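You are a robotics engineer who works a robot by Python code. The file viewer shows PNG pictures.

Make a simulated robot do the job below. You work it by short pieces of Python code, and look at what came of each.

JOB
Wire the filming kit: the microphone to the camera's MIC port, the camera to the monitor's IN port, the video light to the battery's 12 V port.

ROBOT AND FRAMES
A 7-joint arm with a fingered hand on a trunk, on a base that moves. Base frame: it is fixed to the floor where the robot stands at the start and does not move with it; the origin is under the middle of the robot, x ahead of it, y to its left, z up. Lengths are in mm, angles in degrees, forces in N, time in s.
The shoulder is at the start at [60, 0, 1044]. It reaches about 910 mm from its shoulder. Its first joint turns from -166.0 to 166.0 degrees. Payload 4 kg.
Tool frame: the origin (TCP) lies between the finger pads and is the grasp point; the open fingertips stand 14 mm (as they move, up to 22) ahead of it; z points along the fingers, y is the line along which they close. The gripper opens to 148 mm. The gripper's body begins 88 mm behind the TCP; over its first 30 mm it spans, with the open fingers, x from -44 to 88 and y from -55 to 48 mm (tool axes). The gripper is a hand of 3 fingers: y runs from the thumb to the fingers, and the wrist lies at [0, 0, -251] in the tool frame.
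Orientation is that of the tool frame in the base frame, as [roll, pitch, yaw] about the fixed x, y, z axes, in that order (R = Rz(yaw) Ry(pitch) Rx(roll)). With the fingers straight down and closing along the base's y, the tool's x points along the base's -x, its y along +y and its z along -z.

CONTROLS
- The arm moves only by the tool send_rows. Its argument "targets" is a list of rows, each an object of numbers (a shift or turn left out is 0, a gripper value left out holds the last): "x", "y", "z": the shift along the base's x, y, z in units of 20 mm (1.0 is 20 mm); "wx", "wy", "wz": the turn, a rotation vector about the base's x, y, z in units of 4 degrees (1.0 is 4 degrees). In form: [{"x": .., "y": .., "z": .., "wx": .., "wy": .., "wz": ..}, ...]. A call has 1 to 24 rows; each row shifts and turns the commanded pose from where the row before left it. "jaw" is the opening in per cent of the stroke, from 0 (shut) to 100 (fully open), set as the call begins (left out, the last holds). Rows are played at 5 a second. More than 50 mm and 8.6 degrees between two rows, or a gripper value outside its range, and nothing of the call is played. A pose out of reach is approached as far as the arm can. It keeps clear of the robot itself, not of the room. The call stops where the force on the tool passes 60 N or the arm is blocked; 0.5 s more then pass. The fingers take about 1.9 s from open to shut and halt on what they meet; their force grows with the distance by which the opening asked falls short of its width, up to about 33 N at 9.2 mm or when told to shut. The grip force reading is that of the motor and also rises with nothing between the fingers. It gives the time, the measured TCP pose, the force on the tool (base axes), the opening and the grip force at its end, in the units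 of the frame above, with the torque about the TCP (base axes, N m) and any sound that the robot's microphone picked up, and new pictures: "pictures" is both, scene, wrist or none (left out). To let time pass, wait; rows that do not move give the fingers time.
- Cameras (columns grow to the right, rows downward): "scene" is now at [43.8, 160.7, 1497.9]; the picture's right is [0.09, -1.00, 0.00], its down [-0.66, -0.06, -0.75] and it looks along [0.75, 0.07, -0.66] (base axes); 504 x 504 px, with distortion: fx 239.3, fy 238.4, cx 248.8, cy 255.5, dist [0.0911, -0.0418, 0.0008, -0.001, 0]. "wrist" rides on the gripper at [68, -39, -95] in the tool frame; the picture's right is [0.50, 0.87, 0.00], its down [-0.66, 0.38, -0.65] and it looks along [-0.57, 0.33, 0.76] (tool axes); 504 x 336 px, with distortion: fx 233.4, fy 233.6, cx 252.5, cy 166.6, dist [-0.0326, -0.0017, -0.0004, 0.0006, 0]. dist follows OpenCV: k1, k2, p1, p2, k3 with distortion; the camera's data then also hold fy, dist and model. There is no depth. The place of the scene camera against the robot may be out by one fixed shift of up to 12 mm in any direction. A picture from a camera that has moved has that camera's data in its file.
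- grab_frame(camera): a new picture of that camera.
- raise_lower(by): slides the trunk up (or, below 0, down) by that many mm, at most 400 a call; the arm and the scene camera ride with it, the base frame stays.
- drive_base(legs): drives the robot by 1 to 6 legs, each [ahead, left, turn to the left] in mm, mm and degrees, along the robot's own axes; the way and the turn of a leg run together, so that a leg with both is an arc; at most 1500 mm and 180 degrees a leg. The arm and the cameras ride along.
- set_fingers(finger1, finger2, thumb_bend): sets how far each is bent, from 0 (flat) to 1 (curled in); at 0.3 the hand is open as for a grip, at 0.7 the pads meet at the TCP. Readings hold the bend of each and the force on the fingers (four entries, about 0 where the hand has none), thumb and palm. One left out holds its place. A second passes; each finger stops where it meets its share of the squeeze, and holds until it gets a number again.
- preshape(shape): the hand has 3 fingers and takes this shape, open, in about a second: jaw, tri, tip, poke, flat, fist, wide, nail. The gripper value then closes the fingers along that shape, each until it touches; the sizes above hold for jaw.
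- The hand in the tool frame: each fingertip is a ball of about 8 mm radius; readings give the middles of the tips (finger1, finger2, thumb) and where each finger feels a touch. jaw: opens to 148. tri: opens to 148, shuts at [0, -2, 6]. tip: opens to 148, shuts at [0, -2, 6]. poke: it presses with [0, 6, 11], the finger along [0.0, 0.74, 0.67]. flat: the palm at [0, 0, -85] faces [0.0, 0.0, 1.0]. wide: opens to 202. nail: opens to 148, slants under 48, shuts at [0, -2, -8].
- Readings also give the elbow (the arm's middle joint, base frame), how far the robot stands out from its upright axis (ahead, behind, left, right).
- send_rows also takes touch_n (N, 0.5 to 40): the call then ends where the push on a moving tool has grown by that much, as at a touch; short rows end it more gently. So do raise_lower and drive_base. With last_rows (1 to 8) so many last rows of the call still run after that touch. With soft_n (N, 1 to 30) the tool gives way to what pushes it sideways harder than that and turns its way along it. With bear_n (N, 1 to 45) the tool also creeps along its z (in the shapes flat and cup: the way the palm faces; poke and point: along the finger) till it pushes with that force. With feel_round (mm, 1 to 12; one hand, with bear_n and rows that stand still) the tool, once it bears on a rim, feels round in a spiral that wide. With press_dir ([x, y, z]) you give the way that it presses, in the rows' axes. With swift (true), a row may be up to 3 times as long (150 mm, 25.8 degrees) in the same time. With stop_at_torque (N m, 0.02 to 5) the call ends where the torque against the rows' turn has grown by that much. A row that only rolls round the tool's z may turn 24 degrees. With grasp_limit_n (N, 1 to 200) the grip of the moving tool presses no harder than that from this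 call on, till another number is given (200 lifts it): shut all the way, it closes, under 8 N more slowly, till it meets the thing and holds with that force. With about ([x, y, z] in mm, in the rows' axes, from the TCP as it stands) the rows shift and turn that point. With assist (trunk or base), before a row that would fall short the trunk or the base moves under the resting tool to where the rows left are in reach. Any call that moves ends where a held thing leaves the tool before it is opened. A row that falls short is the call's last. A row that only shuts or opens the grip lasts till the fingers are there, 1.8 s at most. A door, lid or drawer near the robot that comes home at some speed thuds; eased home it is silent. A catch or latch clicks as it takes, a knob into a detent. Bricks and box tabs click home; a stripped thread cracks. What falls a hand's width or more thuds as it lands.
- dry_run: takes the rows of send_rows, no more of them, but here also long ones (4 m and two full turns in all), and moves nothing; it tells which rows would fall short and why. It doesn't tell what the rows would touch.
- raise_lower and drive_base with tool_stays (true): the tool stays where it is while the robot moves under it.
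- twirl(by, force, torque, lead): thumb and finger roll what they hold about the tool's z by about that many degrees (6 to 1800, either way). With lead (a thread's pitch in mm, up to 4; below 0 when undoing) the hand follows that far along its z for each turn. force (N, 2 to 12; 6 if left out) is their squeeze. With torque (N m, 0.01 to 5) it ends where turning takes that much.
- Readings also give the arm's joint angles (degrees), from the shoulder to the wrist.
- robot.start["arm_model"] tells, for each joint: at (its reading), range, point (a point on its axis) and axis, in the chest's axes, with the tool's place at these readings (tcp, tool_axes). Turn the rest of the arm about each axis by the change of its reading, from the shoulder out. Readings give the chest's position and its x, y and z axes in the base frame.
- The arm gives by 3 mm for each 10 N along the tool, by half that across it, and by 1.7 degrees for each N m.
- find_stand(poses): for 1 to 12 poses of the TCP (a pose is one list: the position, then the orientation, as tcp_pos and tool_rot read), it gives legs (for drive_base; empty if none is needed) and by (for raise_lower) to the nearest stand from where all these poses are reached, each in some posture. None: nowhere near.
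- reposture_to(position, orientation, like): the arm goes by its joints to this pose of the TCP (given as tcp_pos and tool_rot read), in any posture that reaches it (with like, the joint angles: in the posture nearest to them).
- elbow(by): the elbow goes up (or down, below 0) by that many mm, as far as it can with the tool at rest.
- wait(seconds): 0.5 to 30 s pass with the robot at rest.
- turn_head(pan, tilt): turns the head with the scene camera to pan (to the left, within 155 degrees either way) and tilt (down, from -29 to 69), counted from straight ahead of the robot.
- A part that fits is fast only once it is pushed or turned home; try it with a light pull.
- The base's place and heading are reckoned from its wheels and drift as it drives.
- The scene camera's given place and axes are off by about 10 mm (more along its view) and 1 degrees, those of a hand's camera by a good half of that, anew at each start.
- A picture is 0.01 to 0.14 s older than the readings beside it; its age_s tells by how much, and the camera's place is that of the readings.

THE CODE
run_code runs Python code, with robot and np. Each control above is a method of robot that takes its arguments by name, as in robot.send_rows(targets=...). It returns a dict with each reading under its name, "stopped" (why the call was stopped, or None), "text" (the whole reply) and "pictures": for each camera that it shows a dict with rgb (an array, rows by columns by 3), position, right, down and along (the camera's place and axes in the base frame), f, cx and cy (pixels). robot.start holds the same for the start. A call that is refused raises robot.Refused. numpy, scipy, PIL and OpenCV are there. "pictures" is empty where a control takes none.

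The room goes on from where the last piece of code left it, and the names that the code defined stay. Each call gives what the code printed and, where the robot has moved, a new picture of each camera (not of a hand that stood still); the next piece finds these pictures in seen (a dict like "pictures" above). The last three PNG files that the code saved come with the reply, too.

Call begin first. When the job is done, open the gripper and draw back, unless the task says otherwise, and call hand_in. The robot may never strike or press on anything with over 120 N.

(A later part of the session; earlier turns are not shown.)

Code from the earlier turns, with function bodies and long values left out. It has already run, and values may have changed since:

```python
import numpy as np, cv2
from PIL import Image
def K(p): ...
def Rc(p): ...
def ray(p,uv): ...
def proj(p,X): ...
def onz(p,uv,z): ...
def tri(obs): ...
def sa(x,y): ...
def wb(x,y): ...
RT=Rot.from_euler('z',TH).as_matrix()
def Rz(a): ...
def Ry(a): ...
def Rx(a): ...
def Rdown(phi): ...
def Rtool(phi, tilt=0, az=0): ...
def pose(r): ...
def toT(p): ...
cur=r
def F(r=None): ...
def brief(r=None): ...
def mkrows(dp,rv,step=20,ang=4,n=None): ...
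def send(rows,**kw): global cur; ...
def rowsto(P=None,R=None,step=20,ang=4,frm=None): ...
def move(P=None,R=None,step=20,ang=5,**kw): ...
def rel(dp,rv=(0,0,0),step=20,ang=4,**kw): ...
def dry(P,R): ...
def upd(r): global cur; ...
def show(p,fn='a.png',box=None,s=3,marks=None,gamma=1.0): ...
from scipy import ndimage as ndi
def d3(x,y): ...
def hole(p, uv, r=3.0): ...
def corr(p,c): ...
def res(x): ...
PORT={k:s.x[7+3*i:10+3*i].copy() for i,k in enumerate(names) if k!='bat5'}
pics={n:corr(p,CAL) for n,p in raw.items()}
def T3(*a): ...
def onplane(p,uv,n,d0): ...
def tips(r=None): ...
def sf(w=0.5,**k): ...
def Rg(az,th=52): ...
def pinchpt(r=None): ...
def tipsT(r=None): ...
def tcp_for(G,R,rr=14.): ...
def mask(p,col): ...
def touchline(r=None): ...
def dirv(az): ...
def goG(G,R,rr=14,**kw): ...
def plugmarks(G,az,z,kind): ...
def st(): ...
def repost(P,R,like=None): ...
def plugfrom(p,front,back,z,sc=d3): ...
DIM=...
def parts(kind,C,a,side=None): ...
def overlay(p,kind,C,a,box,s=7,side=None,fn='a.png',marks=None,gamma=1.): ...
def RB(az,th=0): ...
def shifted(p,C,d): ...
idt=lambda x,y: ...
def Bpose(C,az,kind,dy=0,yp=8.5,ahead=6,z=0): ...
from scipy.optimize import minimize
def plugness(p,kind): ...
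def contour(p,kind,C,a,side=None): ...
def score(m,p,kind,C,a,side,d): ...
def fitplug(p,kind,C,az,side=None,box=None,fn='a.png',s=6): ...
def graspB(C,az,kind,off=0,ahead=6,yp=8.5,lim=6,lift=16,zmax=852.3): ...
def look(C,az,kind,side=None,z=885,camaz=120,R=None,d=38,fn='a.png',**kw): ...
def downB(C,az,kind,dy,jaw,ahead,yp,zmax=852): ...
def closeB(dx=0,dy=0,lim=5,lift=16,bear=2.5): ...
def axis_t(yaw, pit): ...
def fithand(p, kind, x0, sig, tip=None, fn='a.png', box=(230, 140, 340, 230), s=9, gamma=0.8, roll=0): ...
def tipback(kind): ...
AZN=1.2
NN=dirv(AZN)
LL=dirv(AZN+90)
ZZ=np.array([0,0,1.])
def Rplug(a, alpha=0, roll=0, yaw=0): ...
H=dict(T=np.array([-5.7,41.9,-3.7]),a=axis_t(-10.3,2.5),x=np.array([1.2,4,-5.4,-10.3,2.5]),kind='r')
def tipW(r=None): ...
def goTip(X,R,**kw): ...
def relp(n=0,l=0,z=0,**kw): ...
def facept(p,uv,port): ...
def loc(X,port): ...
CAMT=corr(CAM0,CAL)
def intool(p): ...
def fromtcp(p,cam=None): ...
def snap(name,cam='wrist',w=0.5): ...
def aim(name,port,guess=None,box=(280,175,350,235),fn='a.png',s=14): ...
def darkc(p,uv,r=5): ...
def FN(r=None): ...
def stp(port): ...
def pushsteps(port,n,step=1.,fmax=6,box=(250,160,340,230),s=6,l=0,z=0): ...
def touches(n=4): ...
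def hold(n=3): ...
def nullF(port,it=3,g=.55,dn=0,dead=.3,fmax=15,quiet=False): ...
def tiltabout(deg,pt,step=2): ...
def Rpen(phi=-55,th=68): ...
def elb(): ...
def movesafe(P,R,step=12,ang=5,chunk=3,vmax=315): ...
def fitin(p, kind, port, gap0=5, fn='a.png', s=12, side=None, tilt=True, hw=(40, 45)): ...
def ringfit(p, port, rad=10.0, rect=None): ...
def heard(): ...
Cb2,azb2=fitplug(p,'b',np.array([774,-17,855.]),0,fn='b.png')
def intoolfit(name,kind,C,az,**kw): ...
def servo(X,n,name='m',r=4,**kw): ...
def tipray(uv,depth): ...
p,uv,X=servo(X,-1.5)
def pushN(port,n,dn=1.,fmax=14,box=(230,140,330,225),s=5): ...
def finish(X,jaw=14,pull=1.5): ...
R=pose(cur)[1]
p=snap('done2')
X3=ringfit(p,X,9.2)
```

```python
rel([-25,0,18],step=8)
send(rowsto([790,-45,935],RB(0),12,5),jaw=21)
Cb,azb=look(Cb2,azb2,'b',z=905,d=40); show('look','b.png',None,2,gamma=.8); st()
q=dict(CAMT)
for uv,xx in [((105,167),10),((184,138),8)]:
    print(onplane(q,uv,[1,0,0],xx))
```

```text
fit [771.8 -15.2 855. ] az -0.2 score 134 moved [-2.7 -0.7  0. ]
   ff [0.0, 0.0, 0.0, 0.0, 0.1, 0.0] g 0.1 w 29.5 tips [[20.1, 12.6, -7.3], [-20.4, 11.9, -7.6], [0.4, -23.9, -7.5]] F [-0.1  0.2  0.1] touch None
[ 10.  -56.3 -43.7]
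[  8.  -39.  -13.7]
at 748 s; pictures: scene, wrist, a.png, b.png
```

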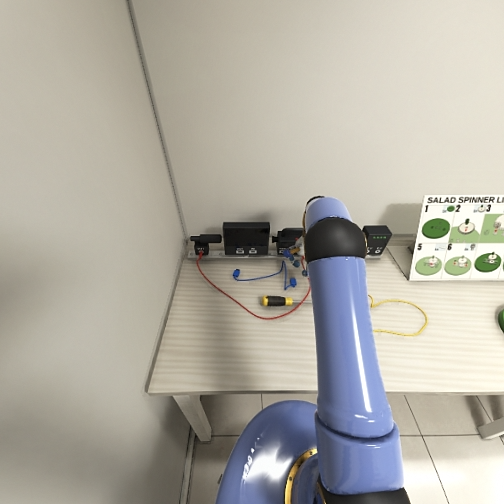

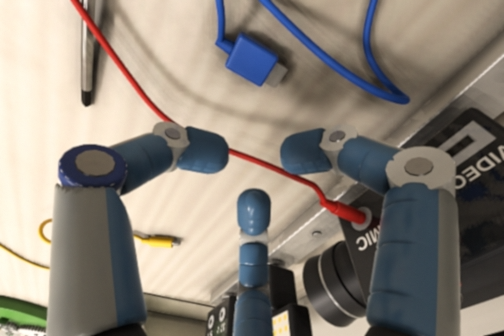

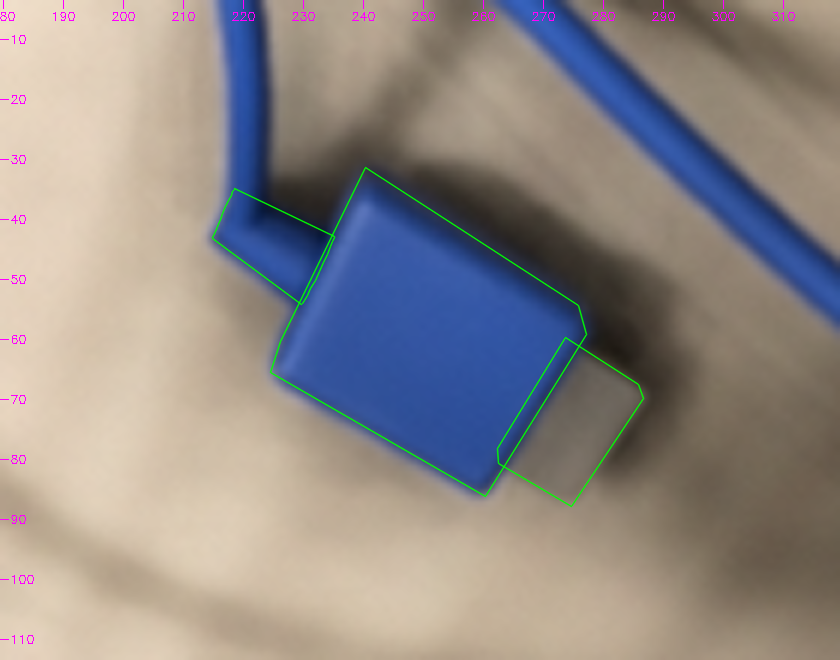

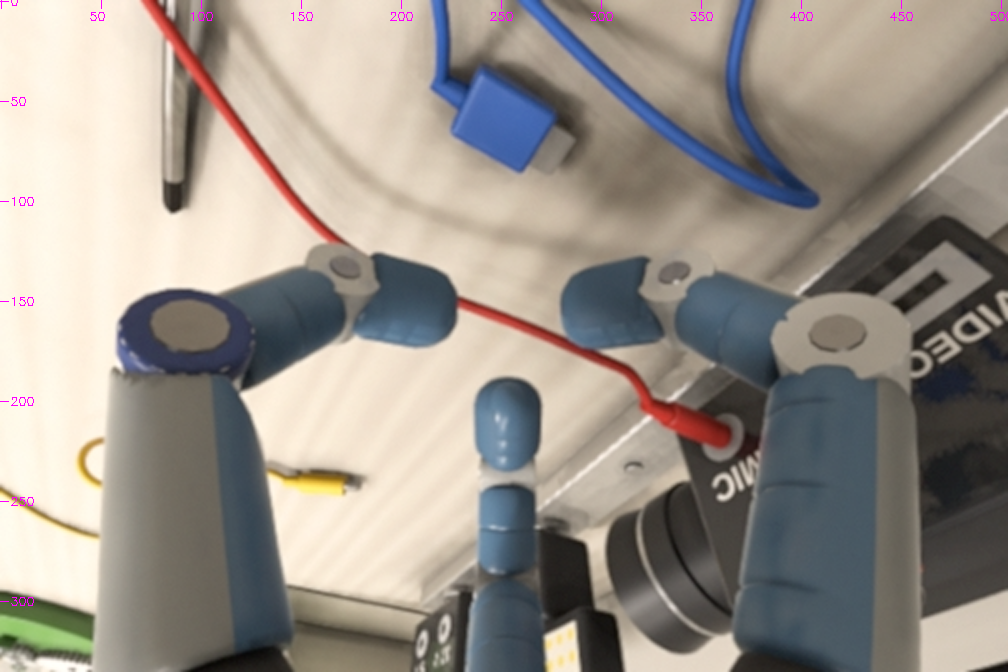

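```python
ok=downB(Cb,azb,'b',0,21,5.5,8.7); print(ok)
_=intoolfit('g1','b',Cb,azb,fn='b.png')
```

```text
STOPPED stopped in row 11: the force on the tool changed by as much as was asked; the commanded pose now lies on the row's line, as far along as the tool got
t753 stop: stopped in row 11: the force on the tool changed by as much as was asked; the commanded pose now lies on the row's line, as far along as the tool got P [755.1 -16.7 849.6] z [0.0, 0.0, -1.0] F [-0.2  0.1  1.8] w 30.3 g 0.2 ff [0.0, 0.0, 0.1, 0.1, 0.1, 0.0] J [-9, 50, -17, 83, 17, 50, -13] 
   ff [0.0, 0.0, 0.1, 0.1, 0.1, 0.0] g 0.2 w 30.3 tips [[19.8, 10.8, -8.2], [-20.4, 11.9, -7.6], [0.4, -23.9, -7.5]] F [-0.2  0.1  1.8] touch None
True
fit [768.1 -15.1 855. ] az -0.2 score 83 moved [-3.7  0.1  0. ]
rear in tool [ 1.6  0.8 -5.4] yaw 0.1
at 753 s; pictures: scene, wrist, a.png, b.png
```

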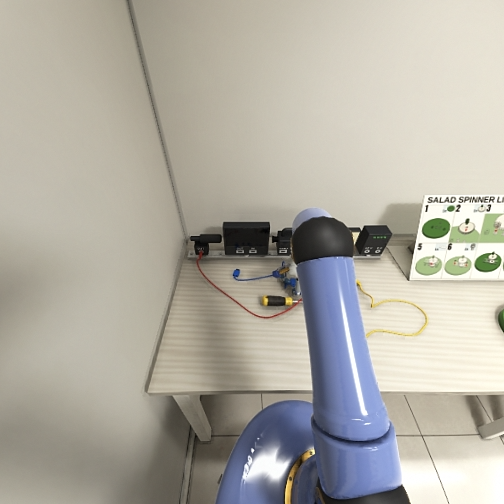

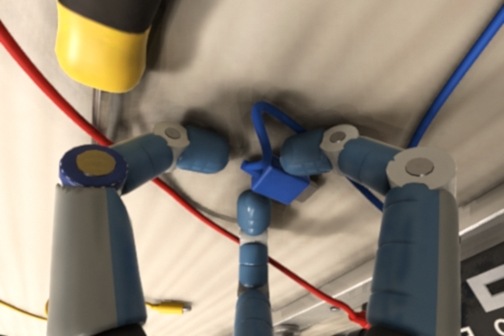

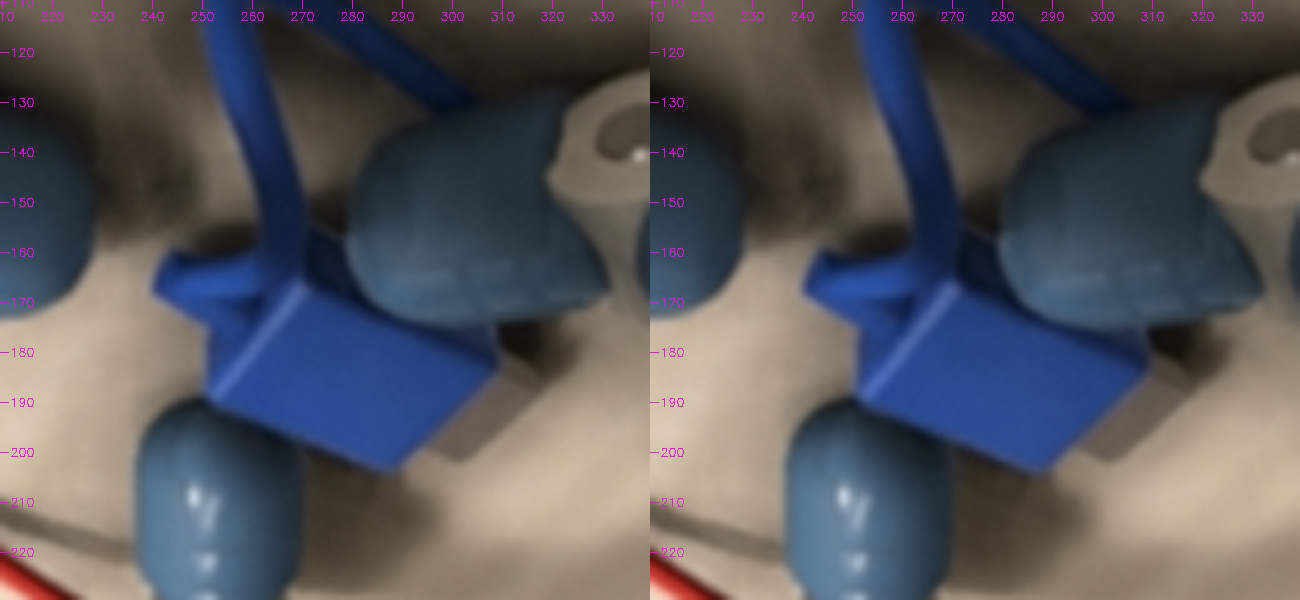

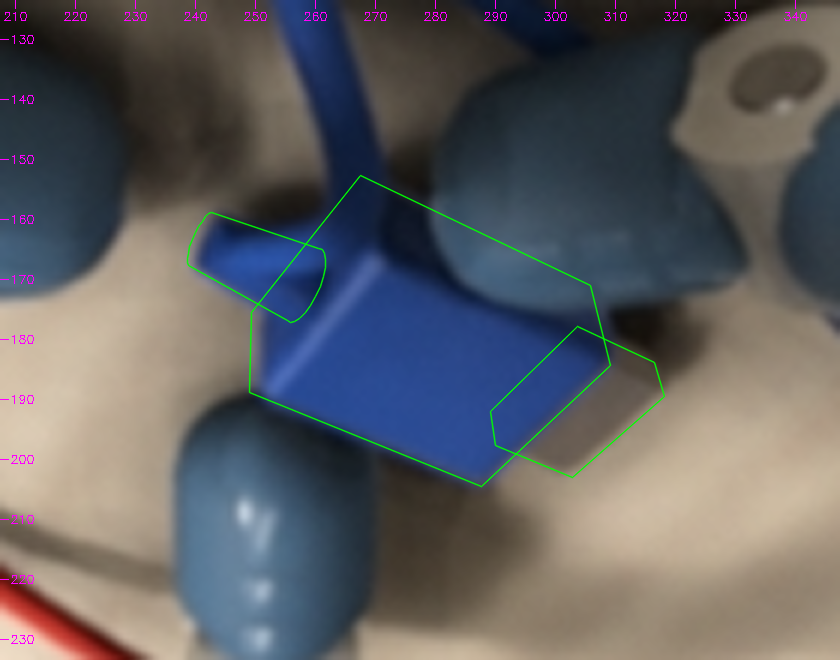

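```python
def closeJ(jaw,dx=0,dy=0,lim=7,lift=14,bear=2.0):
    R=pose(cur)[1]
    if dx or dy: rel(R@np.array([dx,dy,0])+[0,0,.5],step=1.5)
    send([{}]*2,bear_n=bear)
    send([{}]*5,jaw=jaw,grasp_limit_n=lim,bear_n=bear); brief(); st()
    ims=[show(snap('g2',w=0),None,(210,110,340,230),6)]
    rel([0,0,lift],step=4); st()
    ims.append(show(snap('g3'),None,(210,110,340,230),6)); st()
    Image.fromarray(np.hstack(ims)).save('a.png')
closeJ(10,dx=1.2,dy=-.5)
```

```text
t756 stop: None P [755.6 -15.8 850. ] z [0.0, 0.0, -1.0] F [ 0.7 -0.2  2. ] w 20.1 g 6.9 ff [5.8, 5.8, 0.0, 0.0, 2.8, 0.1] J [-9, 49, -17, 84, 17, 50, -13] 
   ff [5.8, 5.8, 0.0, 0.0, 2.8, 0.1] g 6.9 w 20.1 tips [[16.8, 7.2, -7.0], [-16.0, 6.9, -8.0], [0.5, -16.0, -9.6]] F [ 0.7 -0.2  2. ] touch [[11.6, 9.4, -3.3], [-9.8, 7.7, -3.0], [0.2, -10.4, -9.3]]
   ff [6.0, 5.9, 0.0, 0.1, 2.9, 0.0] g 6.5 w 20.1 tips [[16.8, 7.2, -7.0], [-16.0, 6.9, -8.0], [0.5, -16.0, -9.6]] F [-0.2 -0.2  0.4] touch [[10.8, 9.4, -4.0], [-9.8, 6.9, -4.0], [0.3, -9.3, -8.8]]
   ff [6.0, 5.9, 0.0, 0.0, 2.9, 0.0] g 6.9 w 20.1 tips [[16.8, 7.2, -7.0], [-16.0, 6.9, -8.0], [0.5, -16.0, -9.6]] F [ 0.1 -0.3 -0.3] touch [[11.1, 8.5, -4.1], [-9.3, 7.6, -4.0], [0.0, -9.6, -8.4]]
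at 758 s; pictures: scene, wrist, a.png
```

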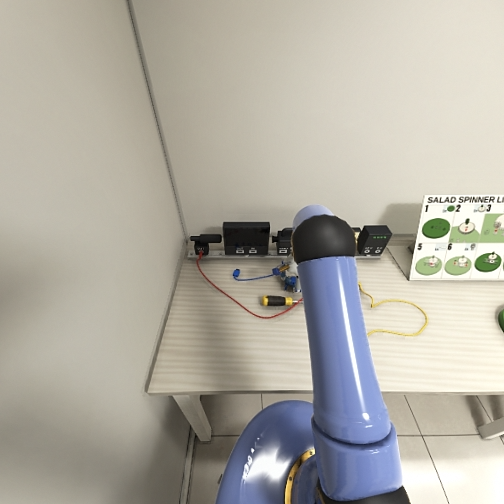

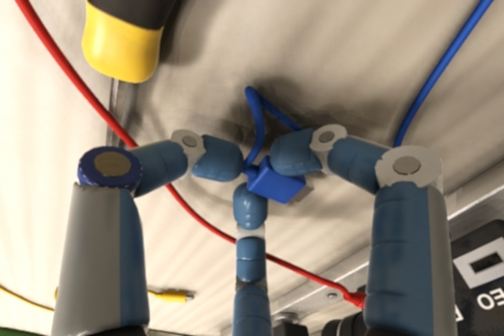

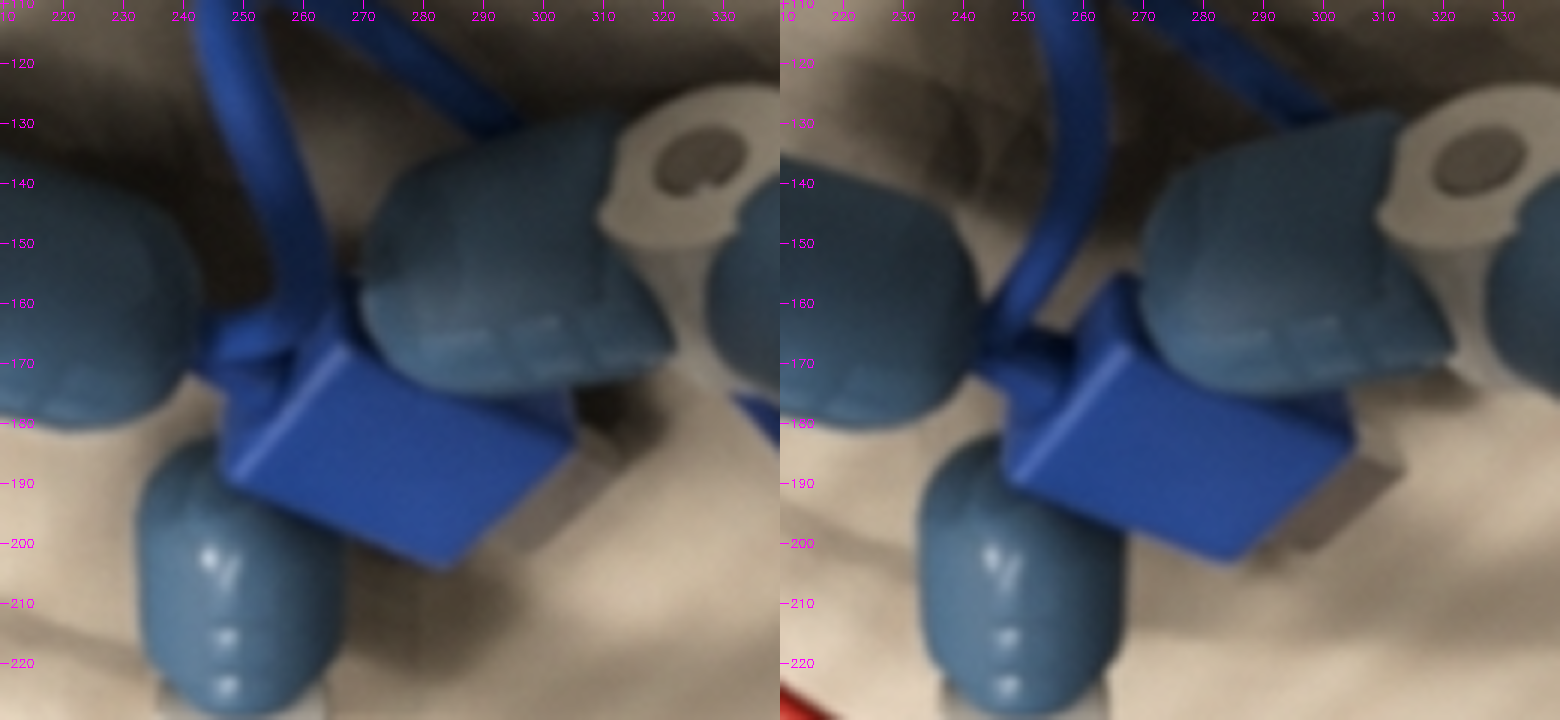

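```python
def Rb(x): # yaw, pitch(nose down), roll -> columns: axis, left, up in tool frame
    a=axis_t(x[3],x[4]); up=np.array([0,0,-1.]); up=up-a*(up@a); up/=np.linalg.norm(up); lf=np.cross(up,a)
    c,s=np.cos(np.radians(x[5])),np.sin(np.radians(x[5])); return np.array([a,c*lf+s*up,c*up-s*lf]).T
def bcorn(x):
    d=DIM['b']; M=Rb(x); L,W,Hh=d['L'],d['W'],d['H']
    pts=dict(rlt=(0,W,Hh),rrt=(0,-W,Hh),frt=(L,-W,Hh),flt=(L,W,Hh),rlb=(0,W,-Hh),flb=(L,W,-Hh),rrb=(0,-W,-Hh),frb=(L,-W,-Hh),
      slt=(L+d['pl'],d['pw'],d['ph']),srt=(L+d['pl'],-d['pw'],d['ph']),slb=(L+d['pl'],d['pw'],-d['ph']),srb=(L+d['pl'],-d['pw'],-d['ph']),tip=(L+d['pl'],0,0))
    return {k:x[:3]+M@np.array(v) for k,v in pts.items()}
def drawb(p,x,box=(235,145,335,225),s=11,fn='a.png',gamma=.6,extra=None):
    q=intool(p); o=show(p,None,box,s,gamma=gamma); c=bcorn(x); U={k:tuple(np.round((proj(q,v)[0]-box[:2]+.5)*s-.5).astype(int)) for k,v in c.items()}
    for e in ['rlt rrt','rrt frt','frt flt','flt rlt','rlt rlb','flt flb','rlb flb','slt srt','slt slb']:
        i,j=e.split(); cv2.line(o,U[i],U[j],(0,255,0),1,cv2.LINE_AA)
    if extra is not None:
        for pl in extra: cv2.polylines(o,[np.round((proj(p,pl)-box[:2]+.5)*s-.5).astype(np.int32)],True,(255,255,0),1,cv2.LINE_AA)
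    if fn: Image.fromarray(o).save(fn)
    return o
from scipy.optimize import least_squares
def pnpb(p,obs,x0,sig):
    q=intool(p); x0=np.array(x0,float)
    def res(x):
        c=bcorn(x); return np.concatenate([(proj(q,c[k])[0]-np.array(v))/.5 for k,v in obs.items()]+[(x-x0)/np.array(sig)])
    r=least_squares(res,x0); print('x',r.x,'res',r.fun*.5,'tip',bcorn(r.x)['tip']); return r.x
xb=pnpb(pics['g3'],dict(rlt=(267.6,166.6),rrt=(247.5,190),frt=(284.5,204),flt=(306,183),rlb=(267,154.8),slt=(313.7,187.8),srt=(297.7,201.5)),[.6,1.5,-5,0,0,0],[1,3,1,5,4,4])
drawb(pics['g3'],xb,fn='b.png')
move([765,-12,905],RB(0,0),step=6,ang=3); st()
move([825,13,895],RB(1.2,6),step=8,ang=3,touch_n=2); brief(); st()
p=snap('v1'); drawb(p,xb,box=(235,145,365,245),s=9)
```

```text
x [-0.1  0.8 -4.6 -2.7  4.8 -2.1] res [ 0.7  0.3  0.4 -0.  -0.1 -0.4  0.1  0.6 -1.3 -1.  -0.3  0.3  0.6  0.1
 -0.4 -0.1  0.2 -0.3  0.6 -0.3] tip [-1.7 34.2 -1.8]
   ff [6.0, 5.9, 0.0, 0.1, 2.8, 0.0] g 6.9 w 20.1 tips [[16.8, 7.2, -7.0], [-16.0, 6.9, -8.0], [0.5, -16.0, -9.6]] F [1.  0.1 0.3] touch [[11.1, 9.4, -3.6], [-10.2, 7.7, -3.9], [-0.2, -9.3, -8.6]]
t763 stop: None P [826.7  13.5 894. ] z [0.1, 0.0, -0.99] F [-0.3  1.  -1. ] w 20.1 g 6.9 ff [5.9, 5.9, 0.1, 0.0, 2.7, 0.0] J [-10, 52, -16, 68, 16, 55, -9] 
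   ff [5.9, 5.9, 0.1, 0.0, 2.7, 0.0] g 6.9 w 20.1 tips [[16.8, 7.2, -7.0], [-16.0, 6.9, -8.0], [0.5, -16.0, -9.6]] F [-0.3  1.  -1. ] touch [[10.4, 9.0, -3.9], [-9.8, 8.7, -4.0], [0.2, -8.7, -9.3]]
at 763 s; pictures: scene, wrist, b.png, a.png
```

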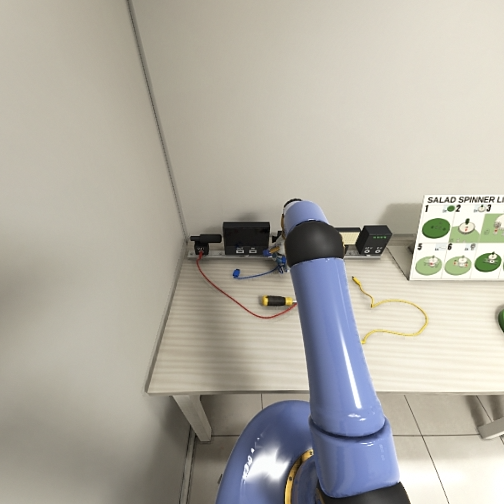

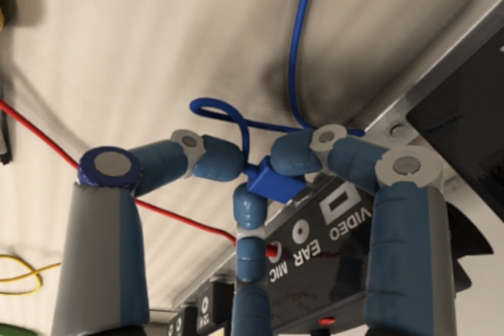

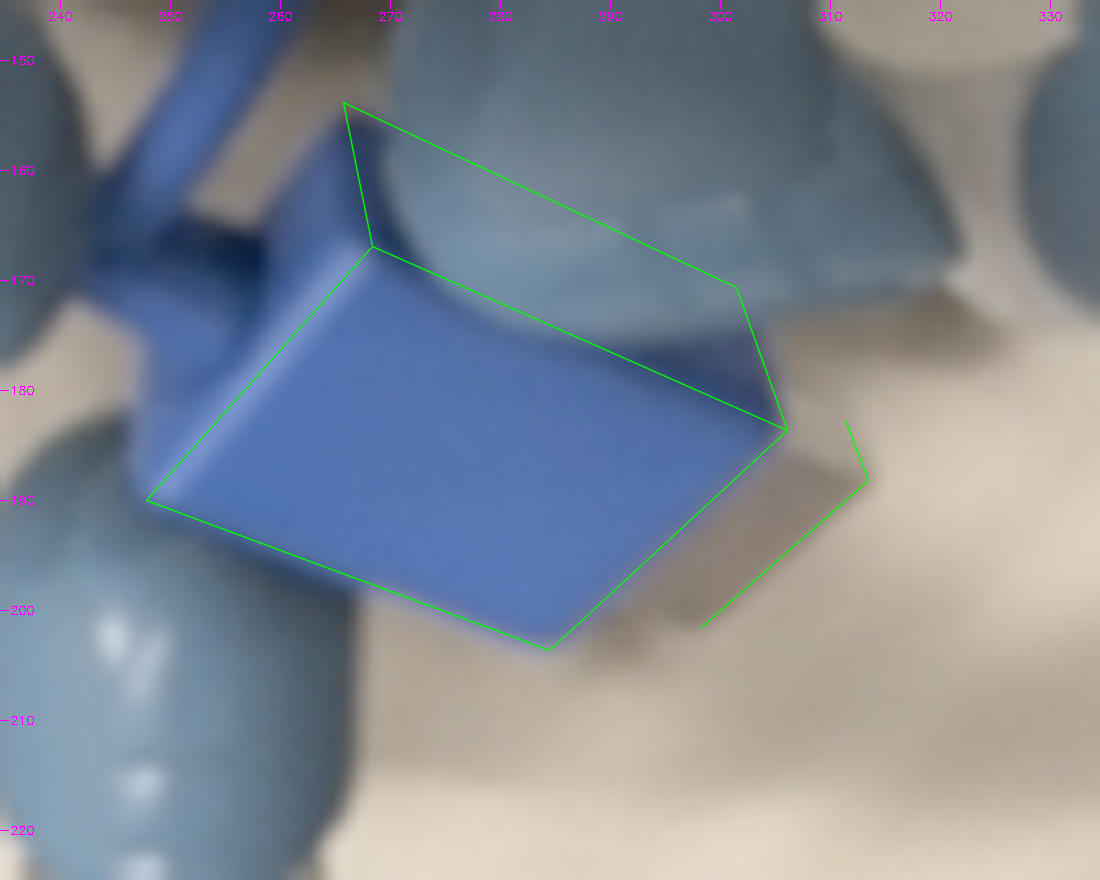

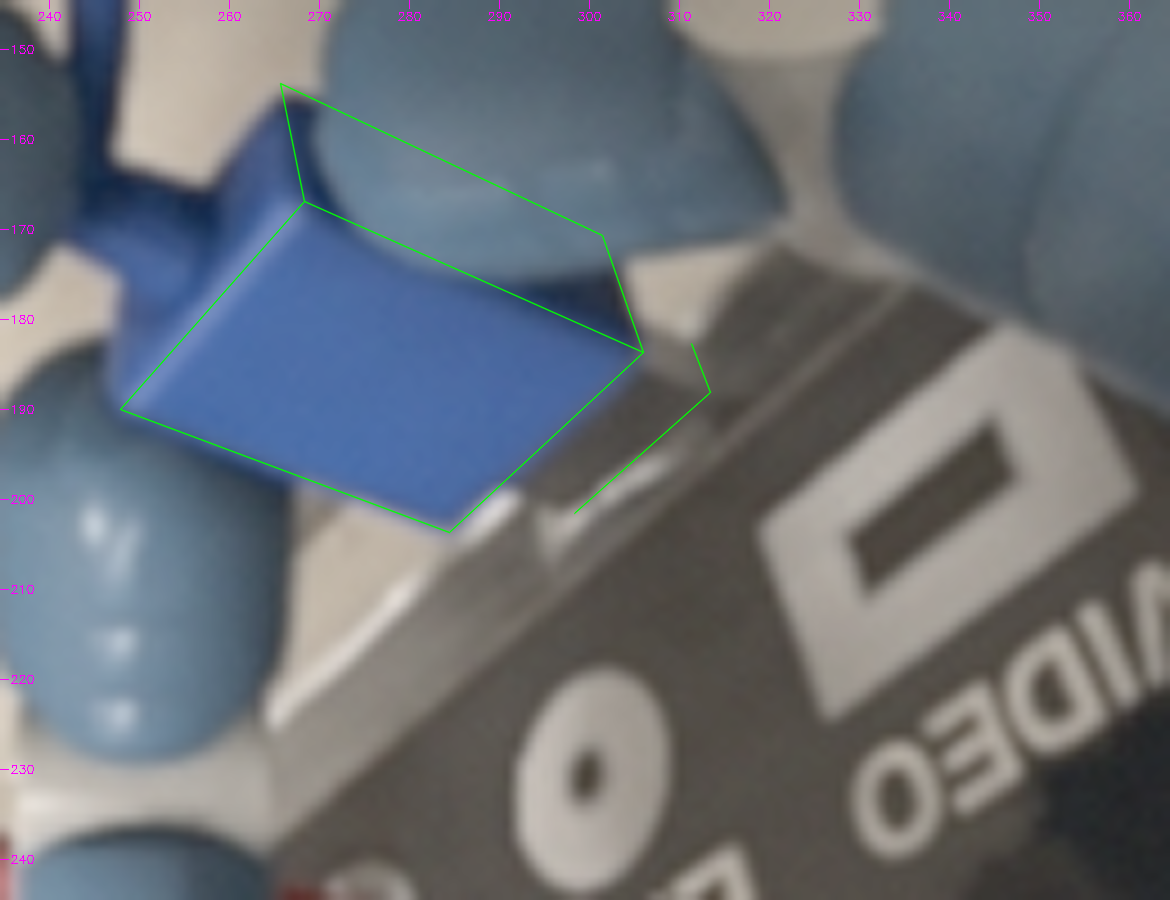

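```python
port=PORT['VID'].copy()
for uv in [(318.7,203.5),(326.7,224.5),(360.8,199),(328.5,204.5),(331,211.5),(347.7,197.5),(344.8,190.3)]: print(loc(facept(p,uv,port),port))
def rectfit(p,port,w=12.5,h=8,wi=7,hi=2.6,free=False):
    g=cv2.GaussianBlur(p['rgb'].astype(np.float32).mean(2),(0,0),.6); f=lambda X:ndi.map_coordinates(g,[X[:,1],X[:,0]],order=1,mode='nearest')
    def edge(w,h):
        s=np.linspace(-.85,.85,16); s2=np.linspace(-.7,.7,8)
        P=np.vstack([np.c_[s*w,0*s+h],np.c_[s*w,0*s-h],np.c_[0*s2+w,s2*h],np.c_[0*s2-w,s2*h]])
        N=np.vstack([np.tile([0,1],(16,1)),np.tile([0,-1],(16,1)),np.tile([1,0],(8,1)),np.tile([-1,0],(8,1))]); return P,N
    def cost(x):
        c,s=np.cos(np.radians(x[2])),np.sin(np.radians(x[2])); B=np.array([c*LL+s*ZZ,c*ZZ-s*LL]); o=port+LL*x[0]+ZZ*x[1]; t=0
        dims=x[3:7] if free else np.array([w,h,wi,hi])*x[3]
        for (ww,hh),sg in [(dims[:2],1),(dims[2:],-1)]:
            P,N=edge(ww,hh); a=f(proj(p,o+(P-N*.6)@B)); b=f(proj(p,o+(P+N*.6)@B)); t-=np.mean(np.clip(sg*(a-b)/(a+b+10),0,.3))
        return t
    ex=[w,h,wi,hi] if free else [1.]; dx=[.8,.8,1]+([.3]*4 if free else [.02])
    best=min((minimize(cost,np.r_[i,j,0,ex],method='Nelder-Mead',options=dict(initial_simplex=np.r_[i,j,0,ex]+np.vstack([np.zeros(len(dx)),np.diag(dx)]),xatol=.02,fatol=1e-4,maxfev=900)) for i in(-1.5,0,1.5) for j in(-1.5,0,1.5)),key=lambda r:r.fun)
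    x=best.x; X=port+LL*x[0]+ZZ*x[1]; print('rect',X,np.round(x[2:],3).tolist(),'q %.2f'%-best.fun); return X
X=rectfit(p,port,free=True)
def pnpb(p,obs,x0,sig,extra=None):
    q=intool(p); x0=np.array(x0,float)
    def res(x):
        c=bcorn(x); return np.concatenate([(proj(q,c[k])[0]-np.array(v))/.5 for k,v in obs.items()]+[(x-x0)/np.array(sig)]+([extra(c)] if extra else []))
    r=least_squares(res,x0); print('x',r.x,'res',r.fun*.5,'tip',bcorn(r.x)['tip']); return r.x
OBS=dict(rlt=(267.8,166.6),rrt=(247.5,190),frt=(284.5,204.3),flt=(306.3,183.5),rlb=(266.5,154.3),slt=(313.7,188),srt=(297.7,201.7))
xb2=pnpb(p,OBS,[.6,1.5,-5,0,0,0],[1,3,1,5,4,4],extra=lambda c:np.array([c['frb'][2]-.5,c['flb'][2]-.5])/.7)
drawb(p,xb2)
```

```text
[  0.  -17.3 -10.6]
[ -0.  -16.8   6.8]
[ 0.  12.5  6.6]
[ 0.  -9.9 -4.7]
[  0.  -10.    0.9]
[0.  5.2 0.2]
[ 0.   5.5 -5.4]
rect [891.   11.5 895.4] [0.032, 14.946, 9.097, 7.26, 2.127] q 0.57
x [ 0.8  0.1 -5.8 -3.   4.8 -1.9] res [ 0.5  0.2 -0.1  0.1 -0.2 -0.3  0.1  0.4 -0.9 -0.8  0.   0.4  0.6  0.2
  0.1 -0.2 -0.4 -0.3  0.6 -0.2  0.3  0.8] tip [-0.9 33.4 -3. ]
at 763 s; pictures: a.png
```

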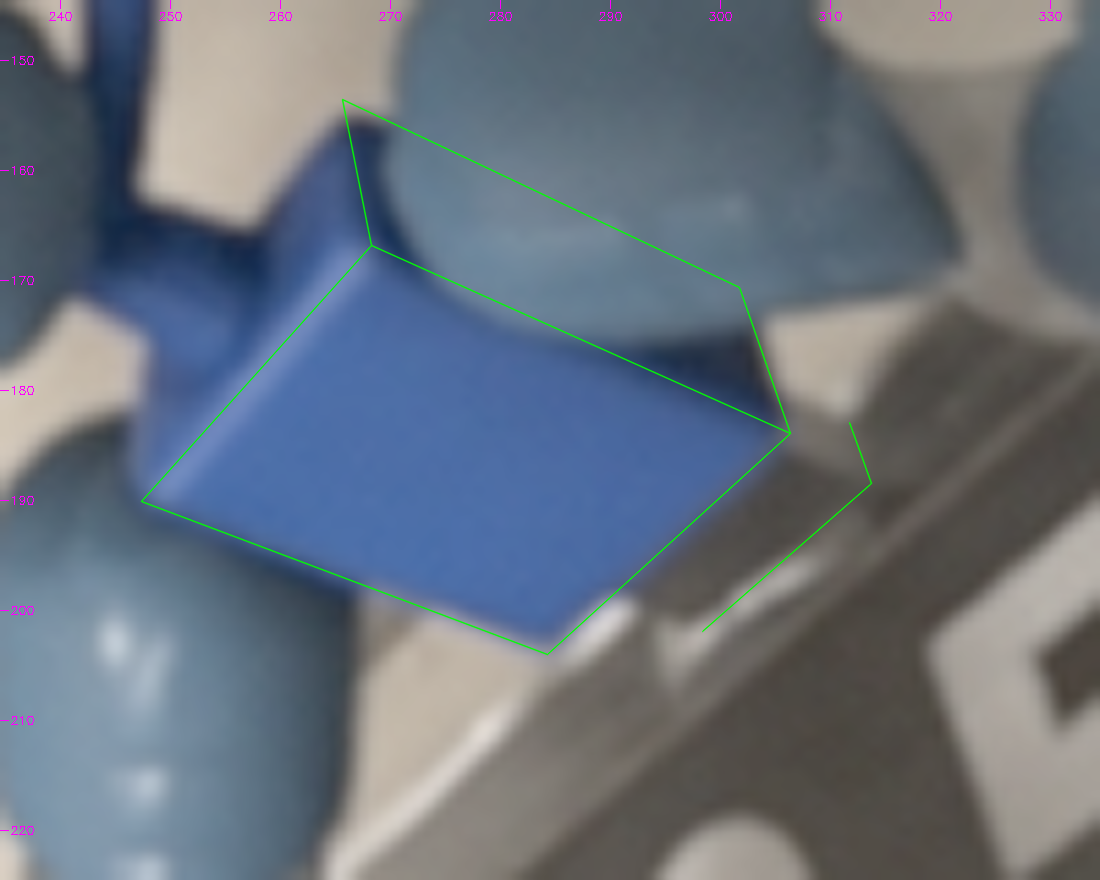

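```python
H.update(T=bcorn(xb2)['tip'],a=Rb(xb2)[:,0],x=xb2,kind='b')
def Rblue(alpha): return Rz(AZN)@Ry(-alpha)@Rb(H['x']).T
def slot(X,w=7.4,h=2.5): return np.array([X+LL*w*i+ZZ*h*j for i,j in[(1,1),(1,-1),(-1,-1),(-1,1)]])
R=Rblue(9); print('lean',np.degrees(np.arcsin(R[:,2]@NN)))
goTip(X-NN*7,R,step=4,ang=3,touch_n=2); hold(3); brief(); st()
p=snap('v2',w=0); X=rectfit(p,X,14.95,9.1,7.3,2.3); print(loc(tipW(),X))
drawb(p,H['x'],box=(265,160,350,225),s=13,extra=[slot(X),slot(X,14.95,9.1)])
```

```text
lean 13.838070828880063
t766 stop: None P [852.9  11.1 884.7] z [0.24, 0.04, -0.97] F [-0.1 -0.  -0.3] w 20.1 g 6.8 ff [6.0, 5.9, 0.0, 0.0, 2.5, 0.1] J [-8, 52, -13, 72, 18, 44, -15] 
   ff [6.0, 5.9, 0.0, 0.0, 2.5, 0.1] g 6.8 w 20.1 tips [[16.8, 7.2, -7.0], [-16.0, 6.9, -8.0], [0.5, -16.0, -9.6]] F [-0.1 -0.  -0.3] touch [[10.8, 9.4, -4.2], [-10.9, 8.2, -4.0], [0.1, -8.8, -9.4]]
rect [891.   12.7 896.5] [1.161, 0.996] q 0.52
[-6.3 -0.3 -0.8]
at 766 s; pictures: scene, wrist, a.png
```

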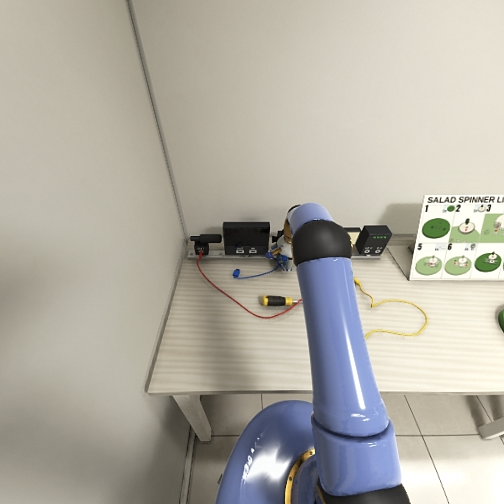

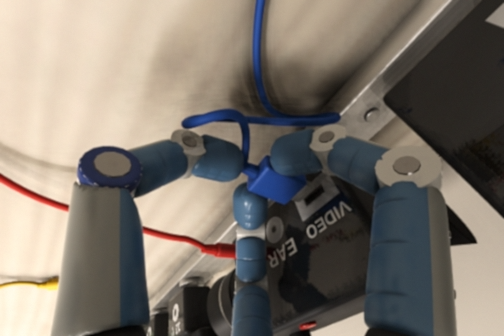

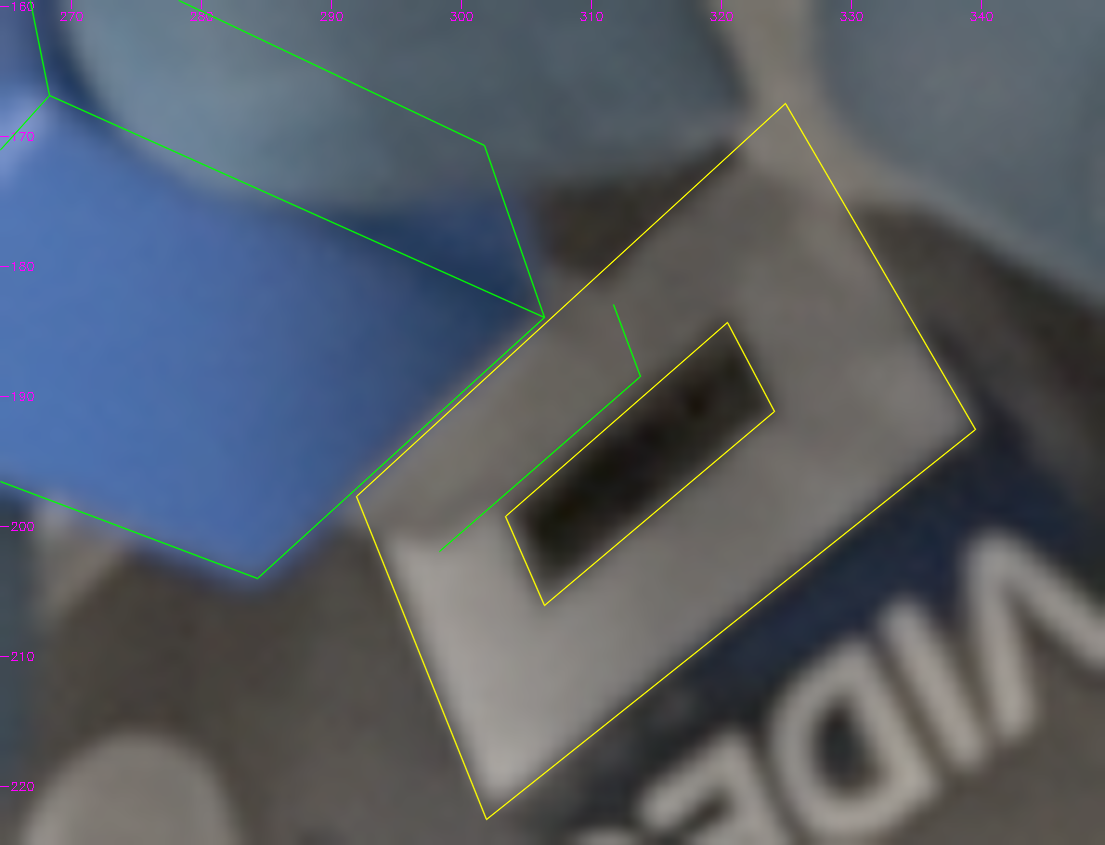

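```python
def servob(X,n,dz=0,dl=0):
    d=loc(tipW(),X); send(mkrows(NN*(n-d[0])+LL*(dl-d[1])+ZZ*(dz-d[2]),[0,0,0],step=1.5)+[{}]*4)
    p=snap('vb',w=0); X2=rectfit(p,X,14.95,9.1,7.3,2.3); print('tip rel',loc(tipW(),X2),'F',FN(),cur['finger forces'],'Tq',np.round(RT.T@np.array(cur['ft_torque'])*1000))
    return drawb(p,H['x'],box=(275,165,345,225),s=9,extra=[slot(X2),slot(X2,14.95,9.1)],fn=None),X2
i1,X=servob(X,-2.5)
if FN()[0]>-1: i2,X=servob(X,-.3)
else: i2=i1
Image.fromarray(np.hstack([i1,i2])).save('a.png'); st()
```

```text
rect [891.   12.7 896.6] [-0.49, 0.989] q 0.34
tip rel [-2.4 -0.5 -0.1] F [-0.8 -0.  -0.3] [6.1, 6.0, 0.0, 0.0, 2.5, 0.1] Tq [-29.   6. -10.]
rect [891.   11.4 895.1] [0.13, 1.012] q 0.30
tip rel [-2.4  0.8  0.3] F [-2.6  0.1 -0.3] [7.2, 6.4, 0.0, 0.0, 3.0, 0.0] Tq [-16. -27.   0.]
   ff [7.2, 6.4, 0.0, 0.0, 3.0, 0.0] g 6.4 w 19.5 tips [[17.3, 7.4, -8.1], [-16.0, 6.9, -8.0], [0.0, -15.9, -9.5]] F [-2.6  0.  -0.3] touch [[10.4, 8.0, -2.9], [-10.0, 7.8, -3.3], [0.1, -10.2, -8.0]]
at 769 s; pictures: scene, wrist, a.png
```

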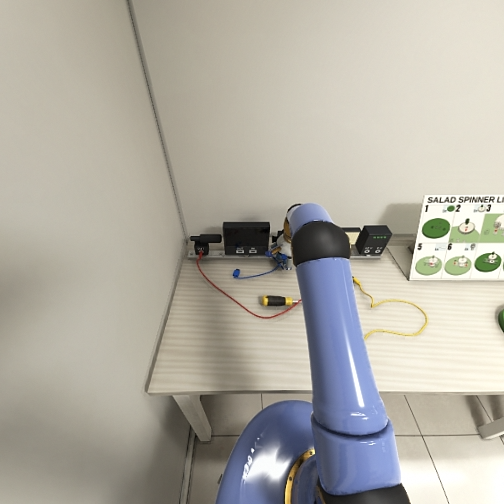

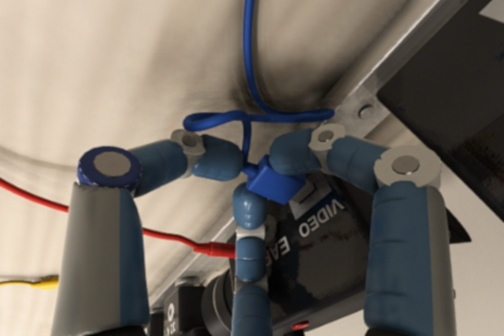

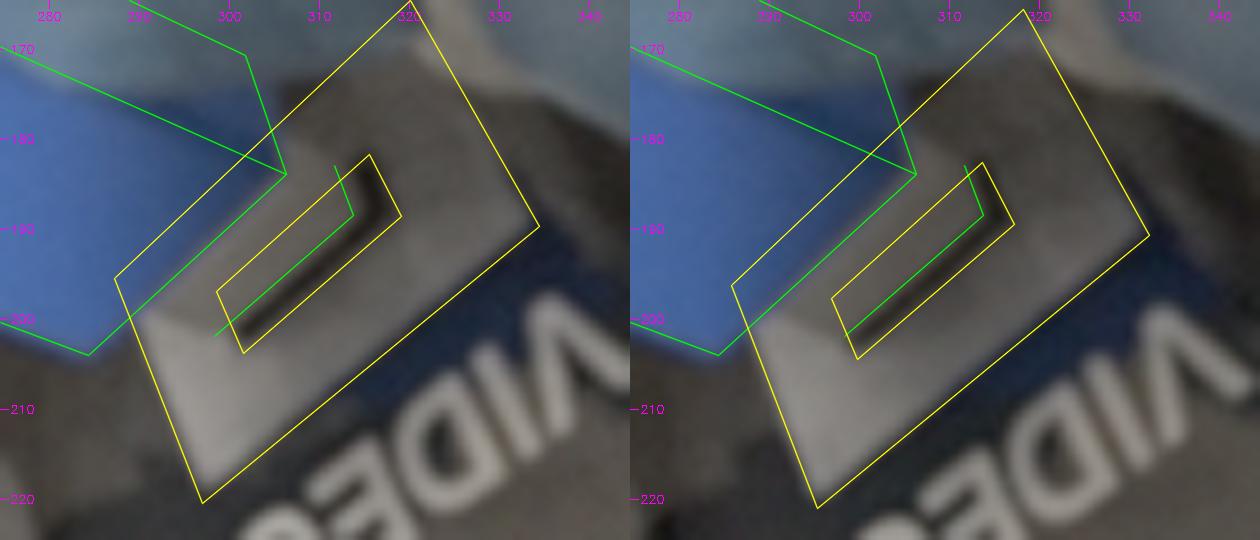

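```python
p=pics['vb']; uv=proj(p,tipW())[0]; Xc=facept(p,uv,X); e=loc(Xc,X); print('error at contact',e)
P,R=p['tcp']; Tn=R.T@(Xc-P); print(Tn,H['T']); H['T']=Tn
relp(n=-3,step=1.5); relp(l=-e[1],z=-e[2]+.1); hold(2)
p=snap('vb',w=0); X=rectfit(p,X,14.95,9.1,7.3,2.3); print(loc(tipW(),X),FN())
i1=drawb(p,H['x'],box=(275,165,345,225),s=9,extra=[slot(X)],fn=None)
i2,X=servob(X,1.2)
Image.fromarray(np.hstack([i1,i2])).save('a.png'); st()
```

```text
error at contact [-0.  -0.7 -1.4]
[-2.6 35.2 -0.8] [-0.9 33.4 -3. ]
rect [891.   12.7 896.9] [1.301, 1.014] q 0.32
[-1.8 -0.6  0.2] [0.  0.1 0. ]
rect [891.   11.6 896.8] [0.403, 0.984] q 0.25
tip rel [ 0.8 -0.  -1. ] F [-3.1 -0.5 -0.6] [6.8, 6.6, 0.0, 0.0, 4.2, 0.0] Tq [-16. -27. -50.]
   ff [6.8, 6.6, 0.0, 0.0, 4.2, 0.0] g 7.6 w 18.5 tips [[16.3, 7.6, -8.4], [-16.0, 6.9, -8.0], [0.0, -15.9, -9.5]] F [-3.1 -0.5 -0.6] touch [[10.9, 6.7, -7.8], [-11.0, 6.8, -4.6], [-0.7, -10.1, -9.2]]
at 772 s; pictures: scene, wrist, a.png
```

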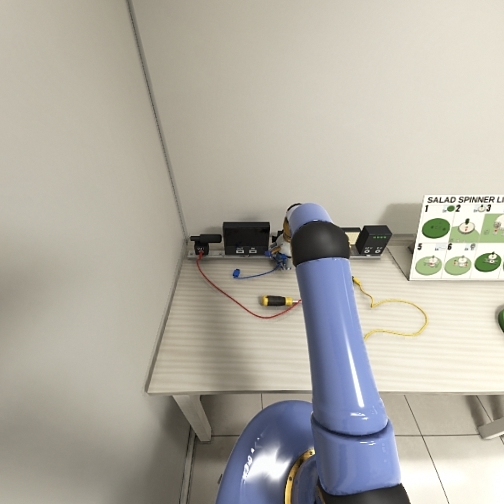

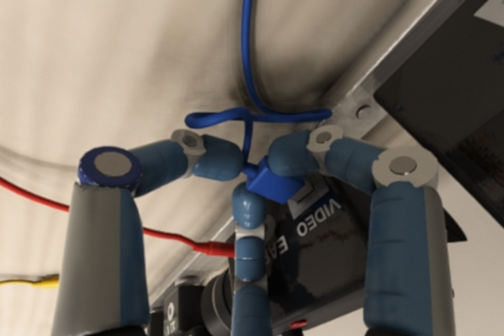

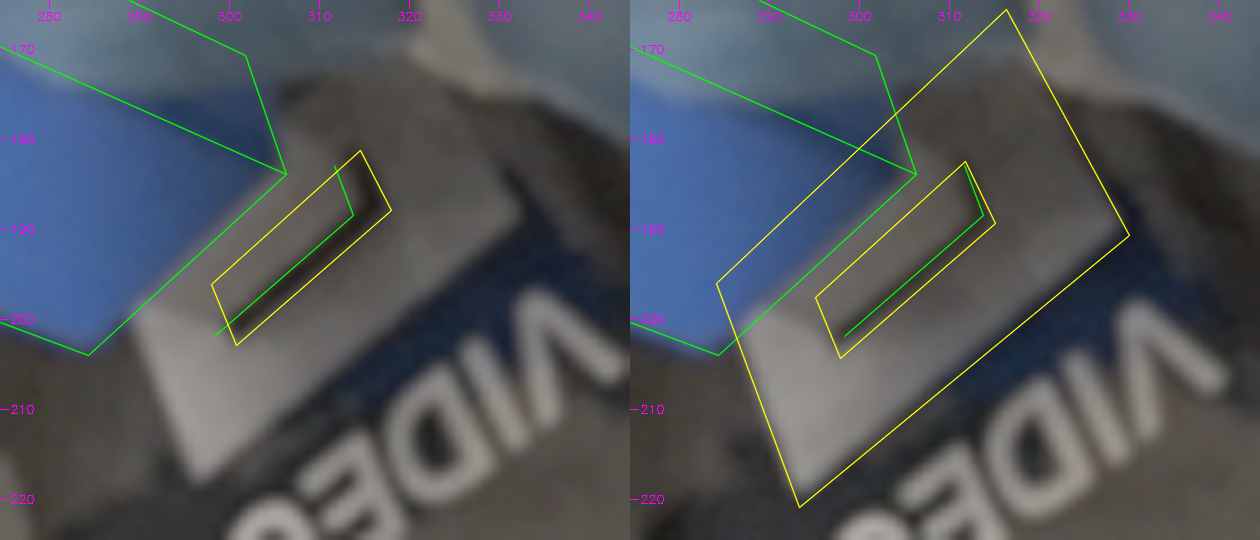

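```python
def avg(name,n=4):
    ps=[snap(name,w=0) for i in range(n)]; p=dict(ps[-1]); p['rgbf']=np.mean([q['rgb'].astype(np.float32) for q in ps],0); p['rgb']=np.clip(p['rgbf']+.5,0,255).astype(np.uint8); pics[name]=p; return p
def zoom(p,box,s=16,fn='a.png',lo=1,hi=99.5):
    q=dict(p); f=p.get('rgbf',p['rgb']).astype(np.float32); c=f[box[1]:box[3],box[0]:box[2]].mean(2); a,b=np.percentile(c,[lo,hi])
    q['rgb']=np.clip((f-a*.8)/(b-a*.8)*235,0,255).astype(np.uint8); return show(q,fn,box,s)
p=avg('z1'); zoom(p,(280,168,340,222),17); hold(3); print(FN(),np.round(RT.T@np.array(cur['ft_torque'])*1000)); st()
```

```text
[-3.3 -0.8 -1.2] [-30. -45. -50.]
   ff [6.9, 6.6, 0.0, 0.0, 4.4, 0.0] g 7.2 w 18.5 tips [[16.3, 7.6, -8.4], [-16.0, 6.9, -8.0], [0.0, -15.9, -9.5]] F [-3.3 -0.8 -1.2] touch [[11.3, 6.5, -6.8], [-10.4, 6.8, -3.9], [0.1, -10.0, -9.1]]
at 773 s; pictures: scene, wrist, a.png
```

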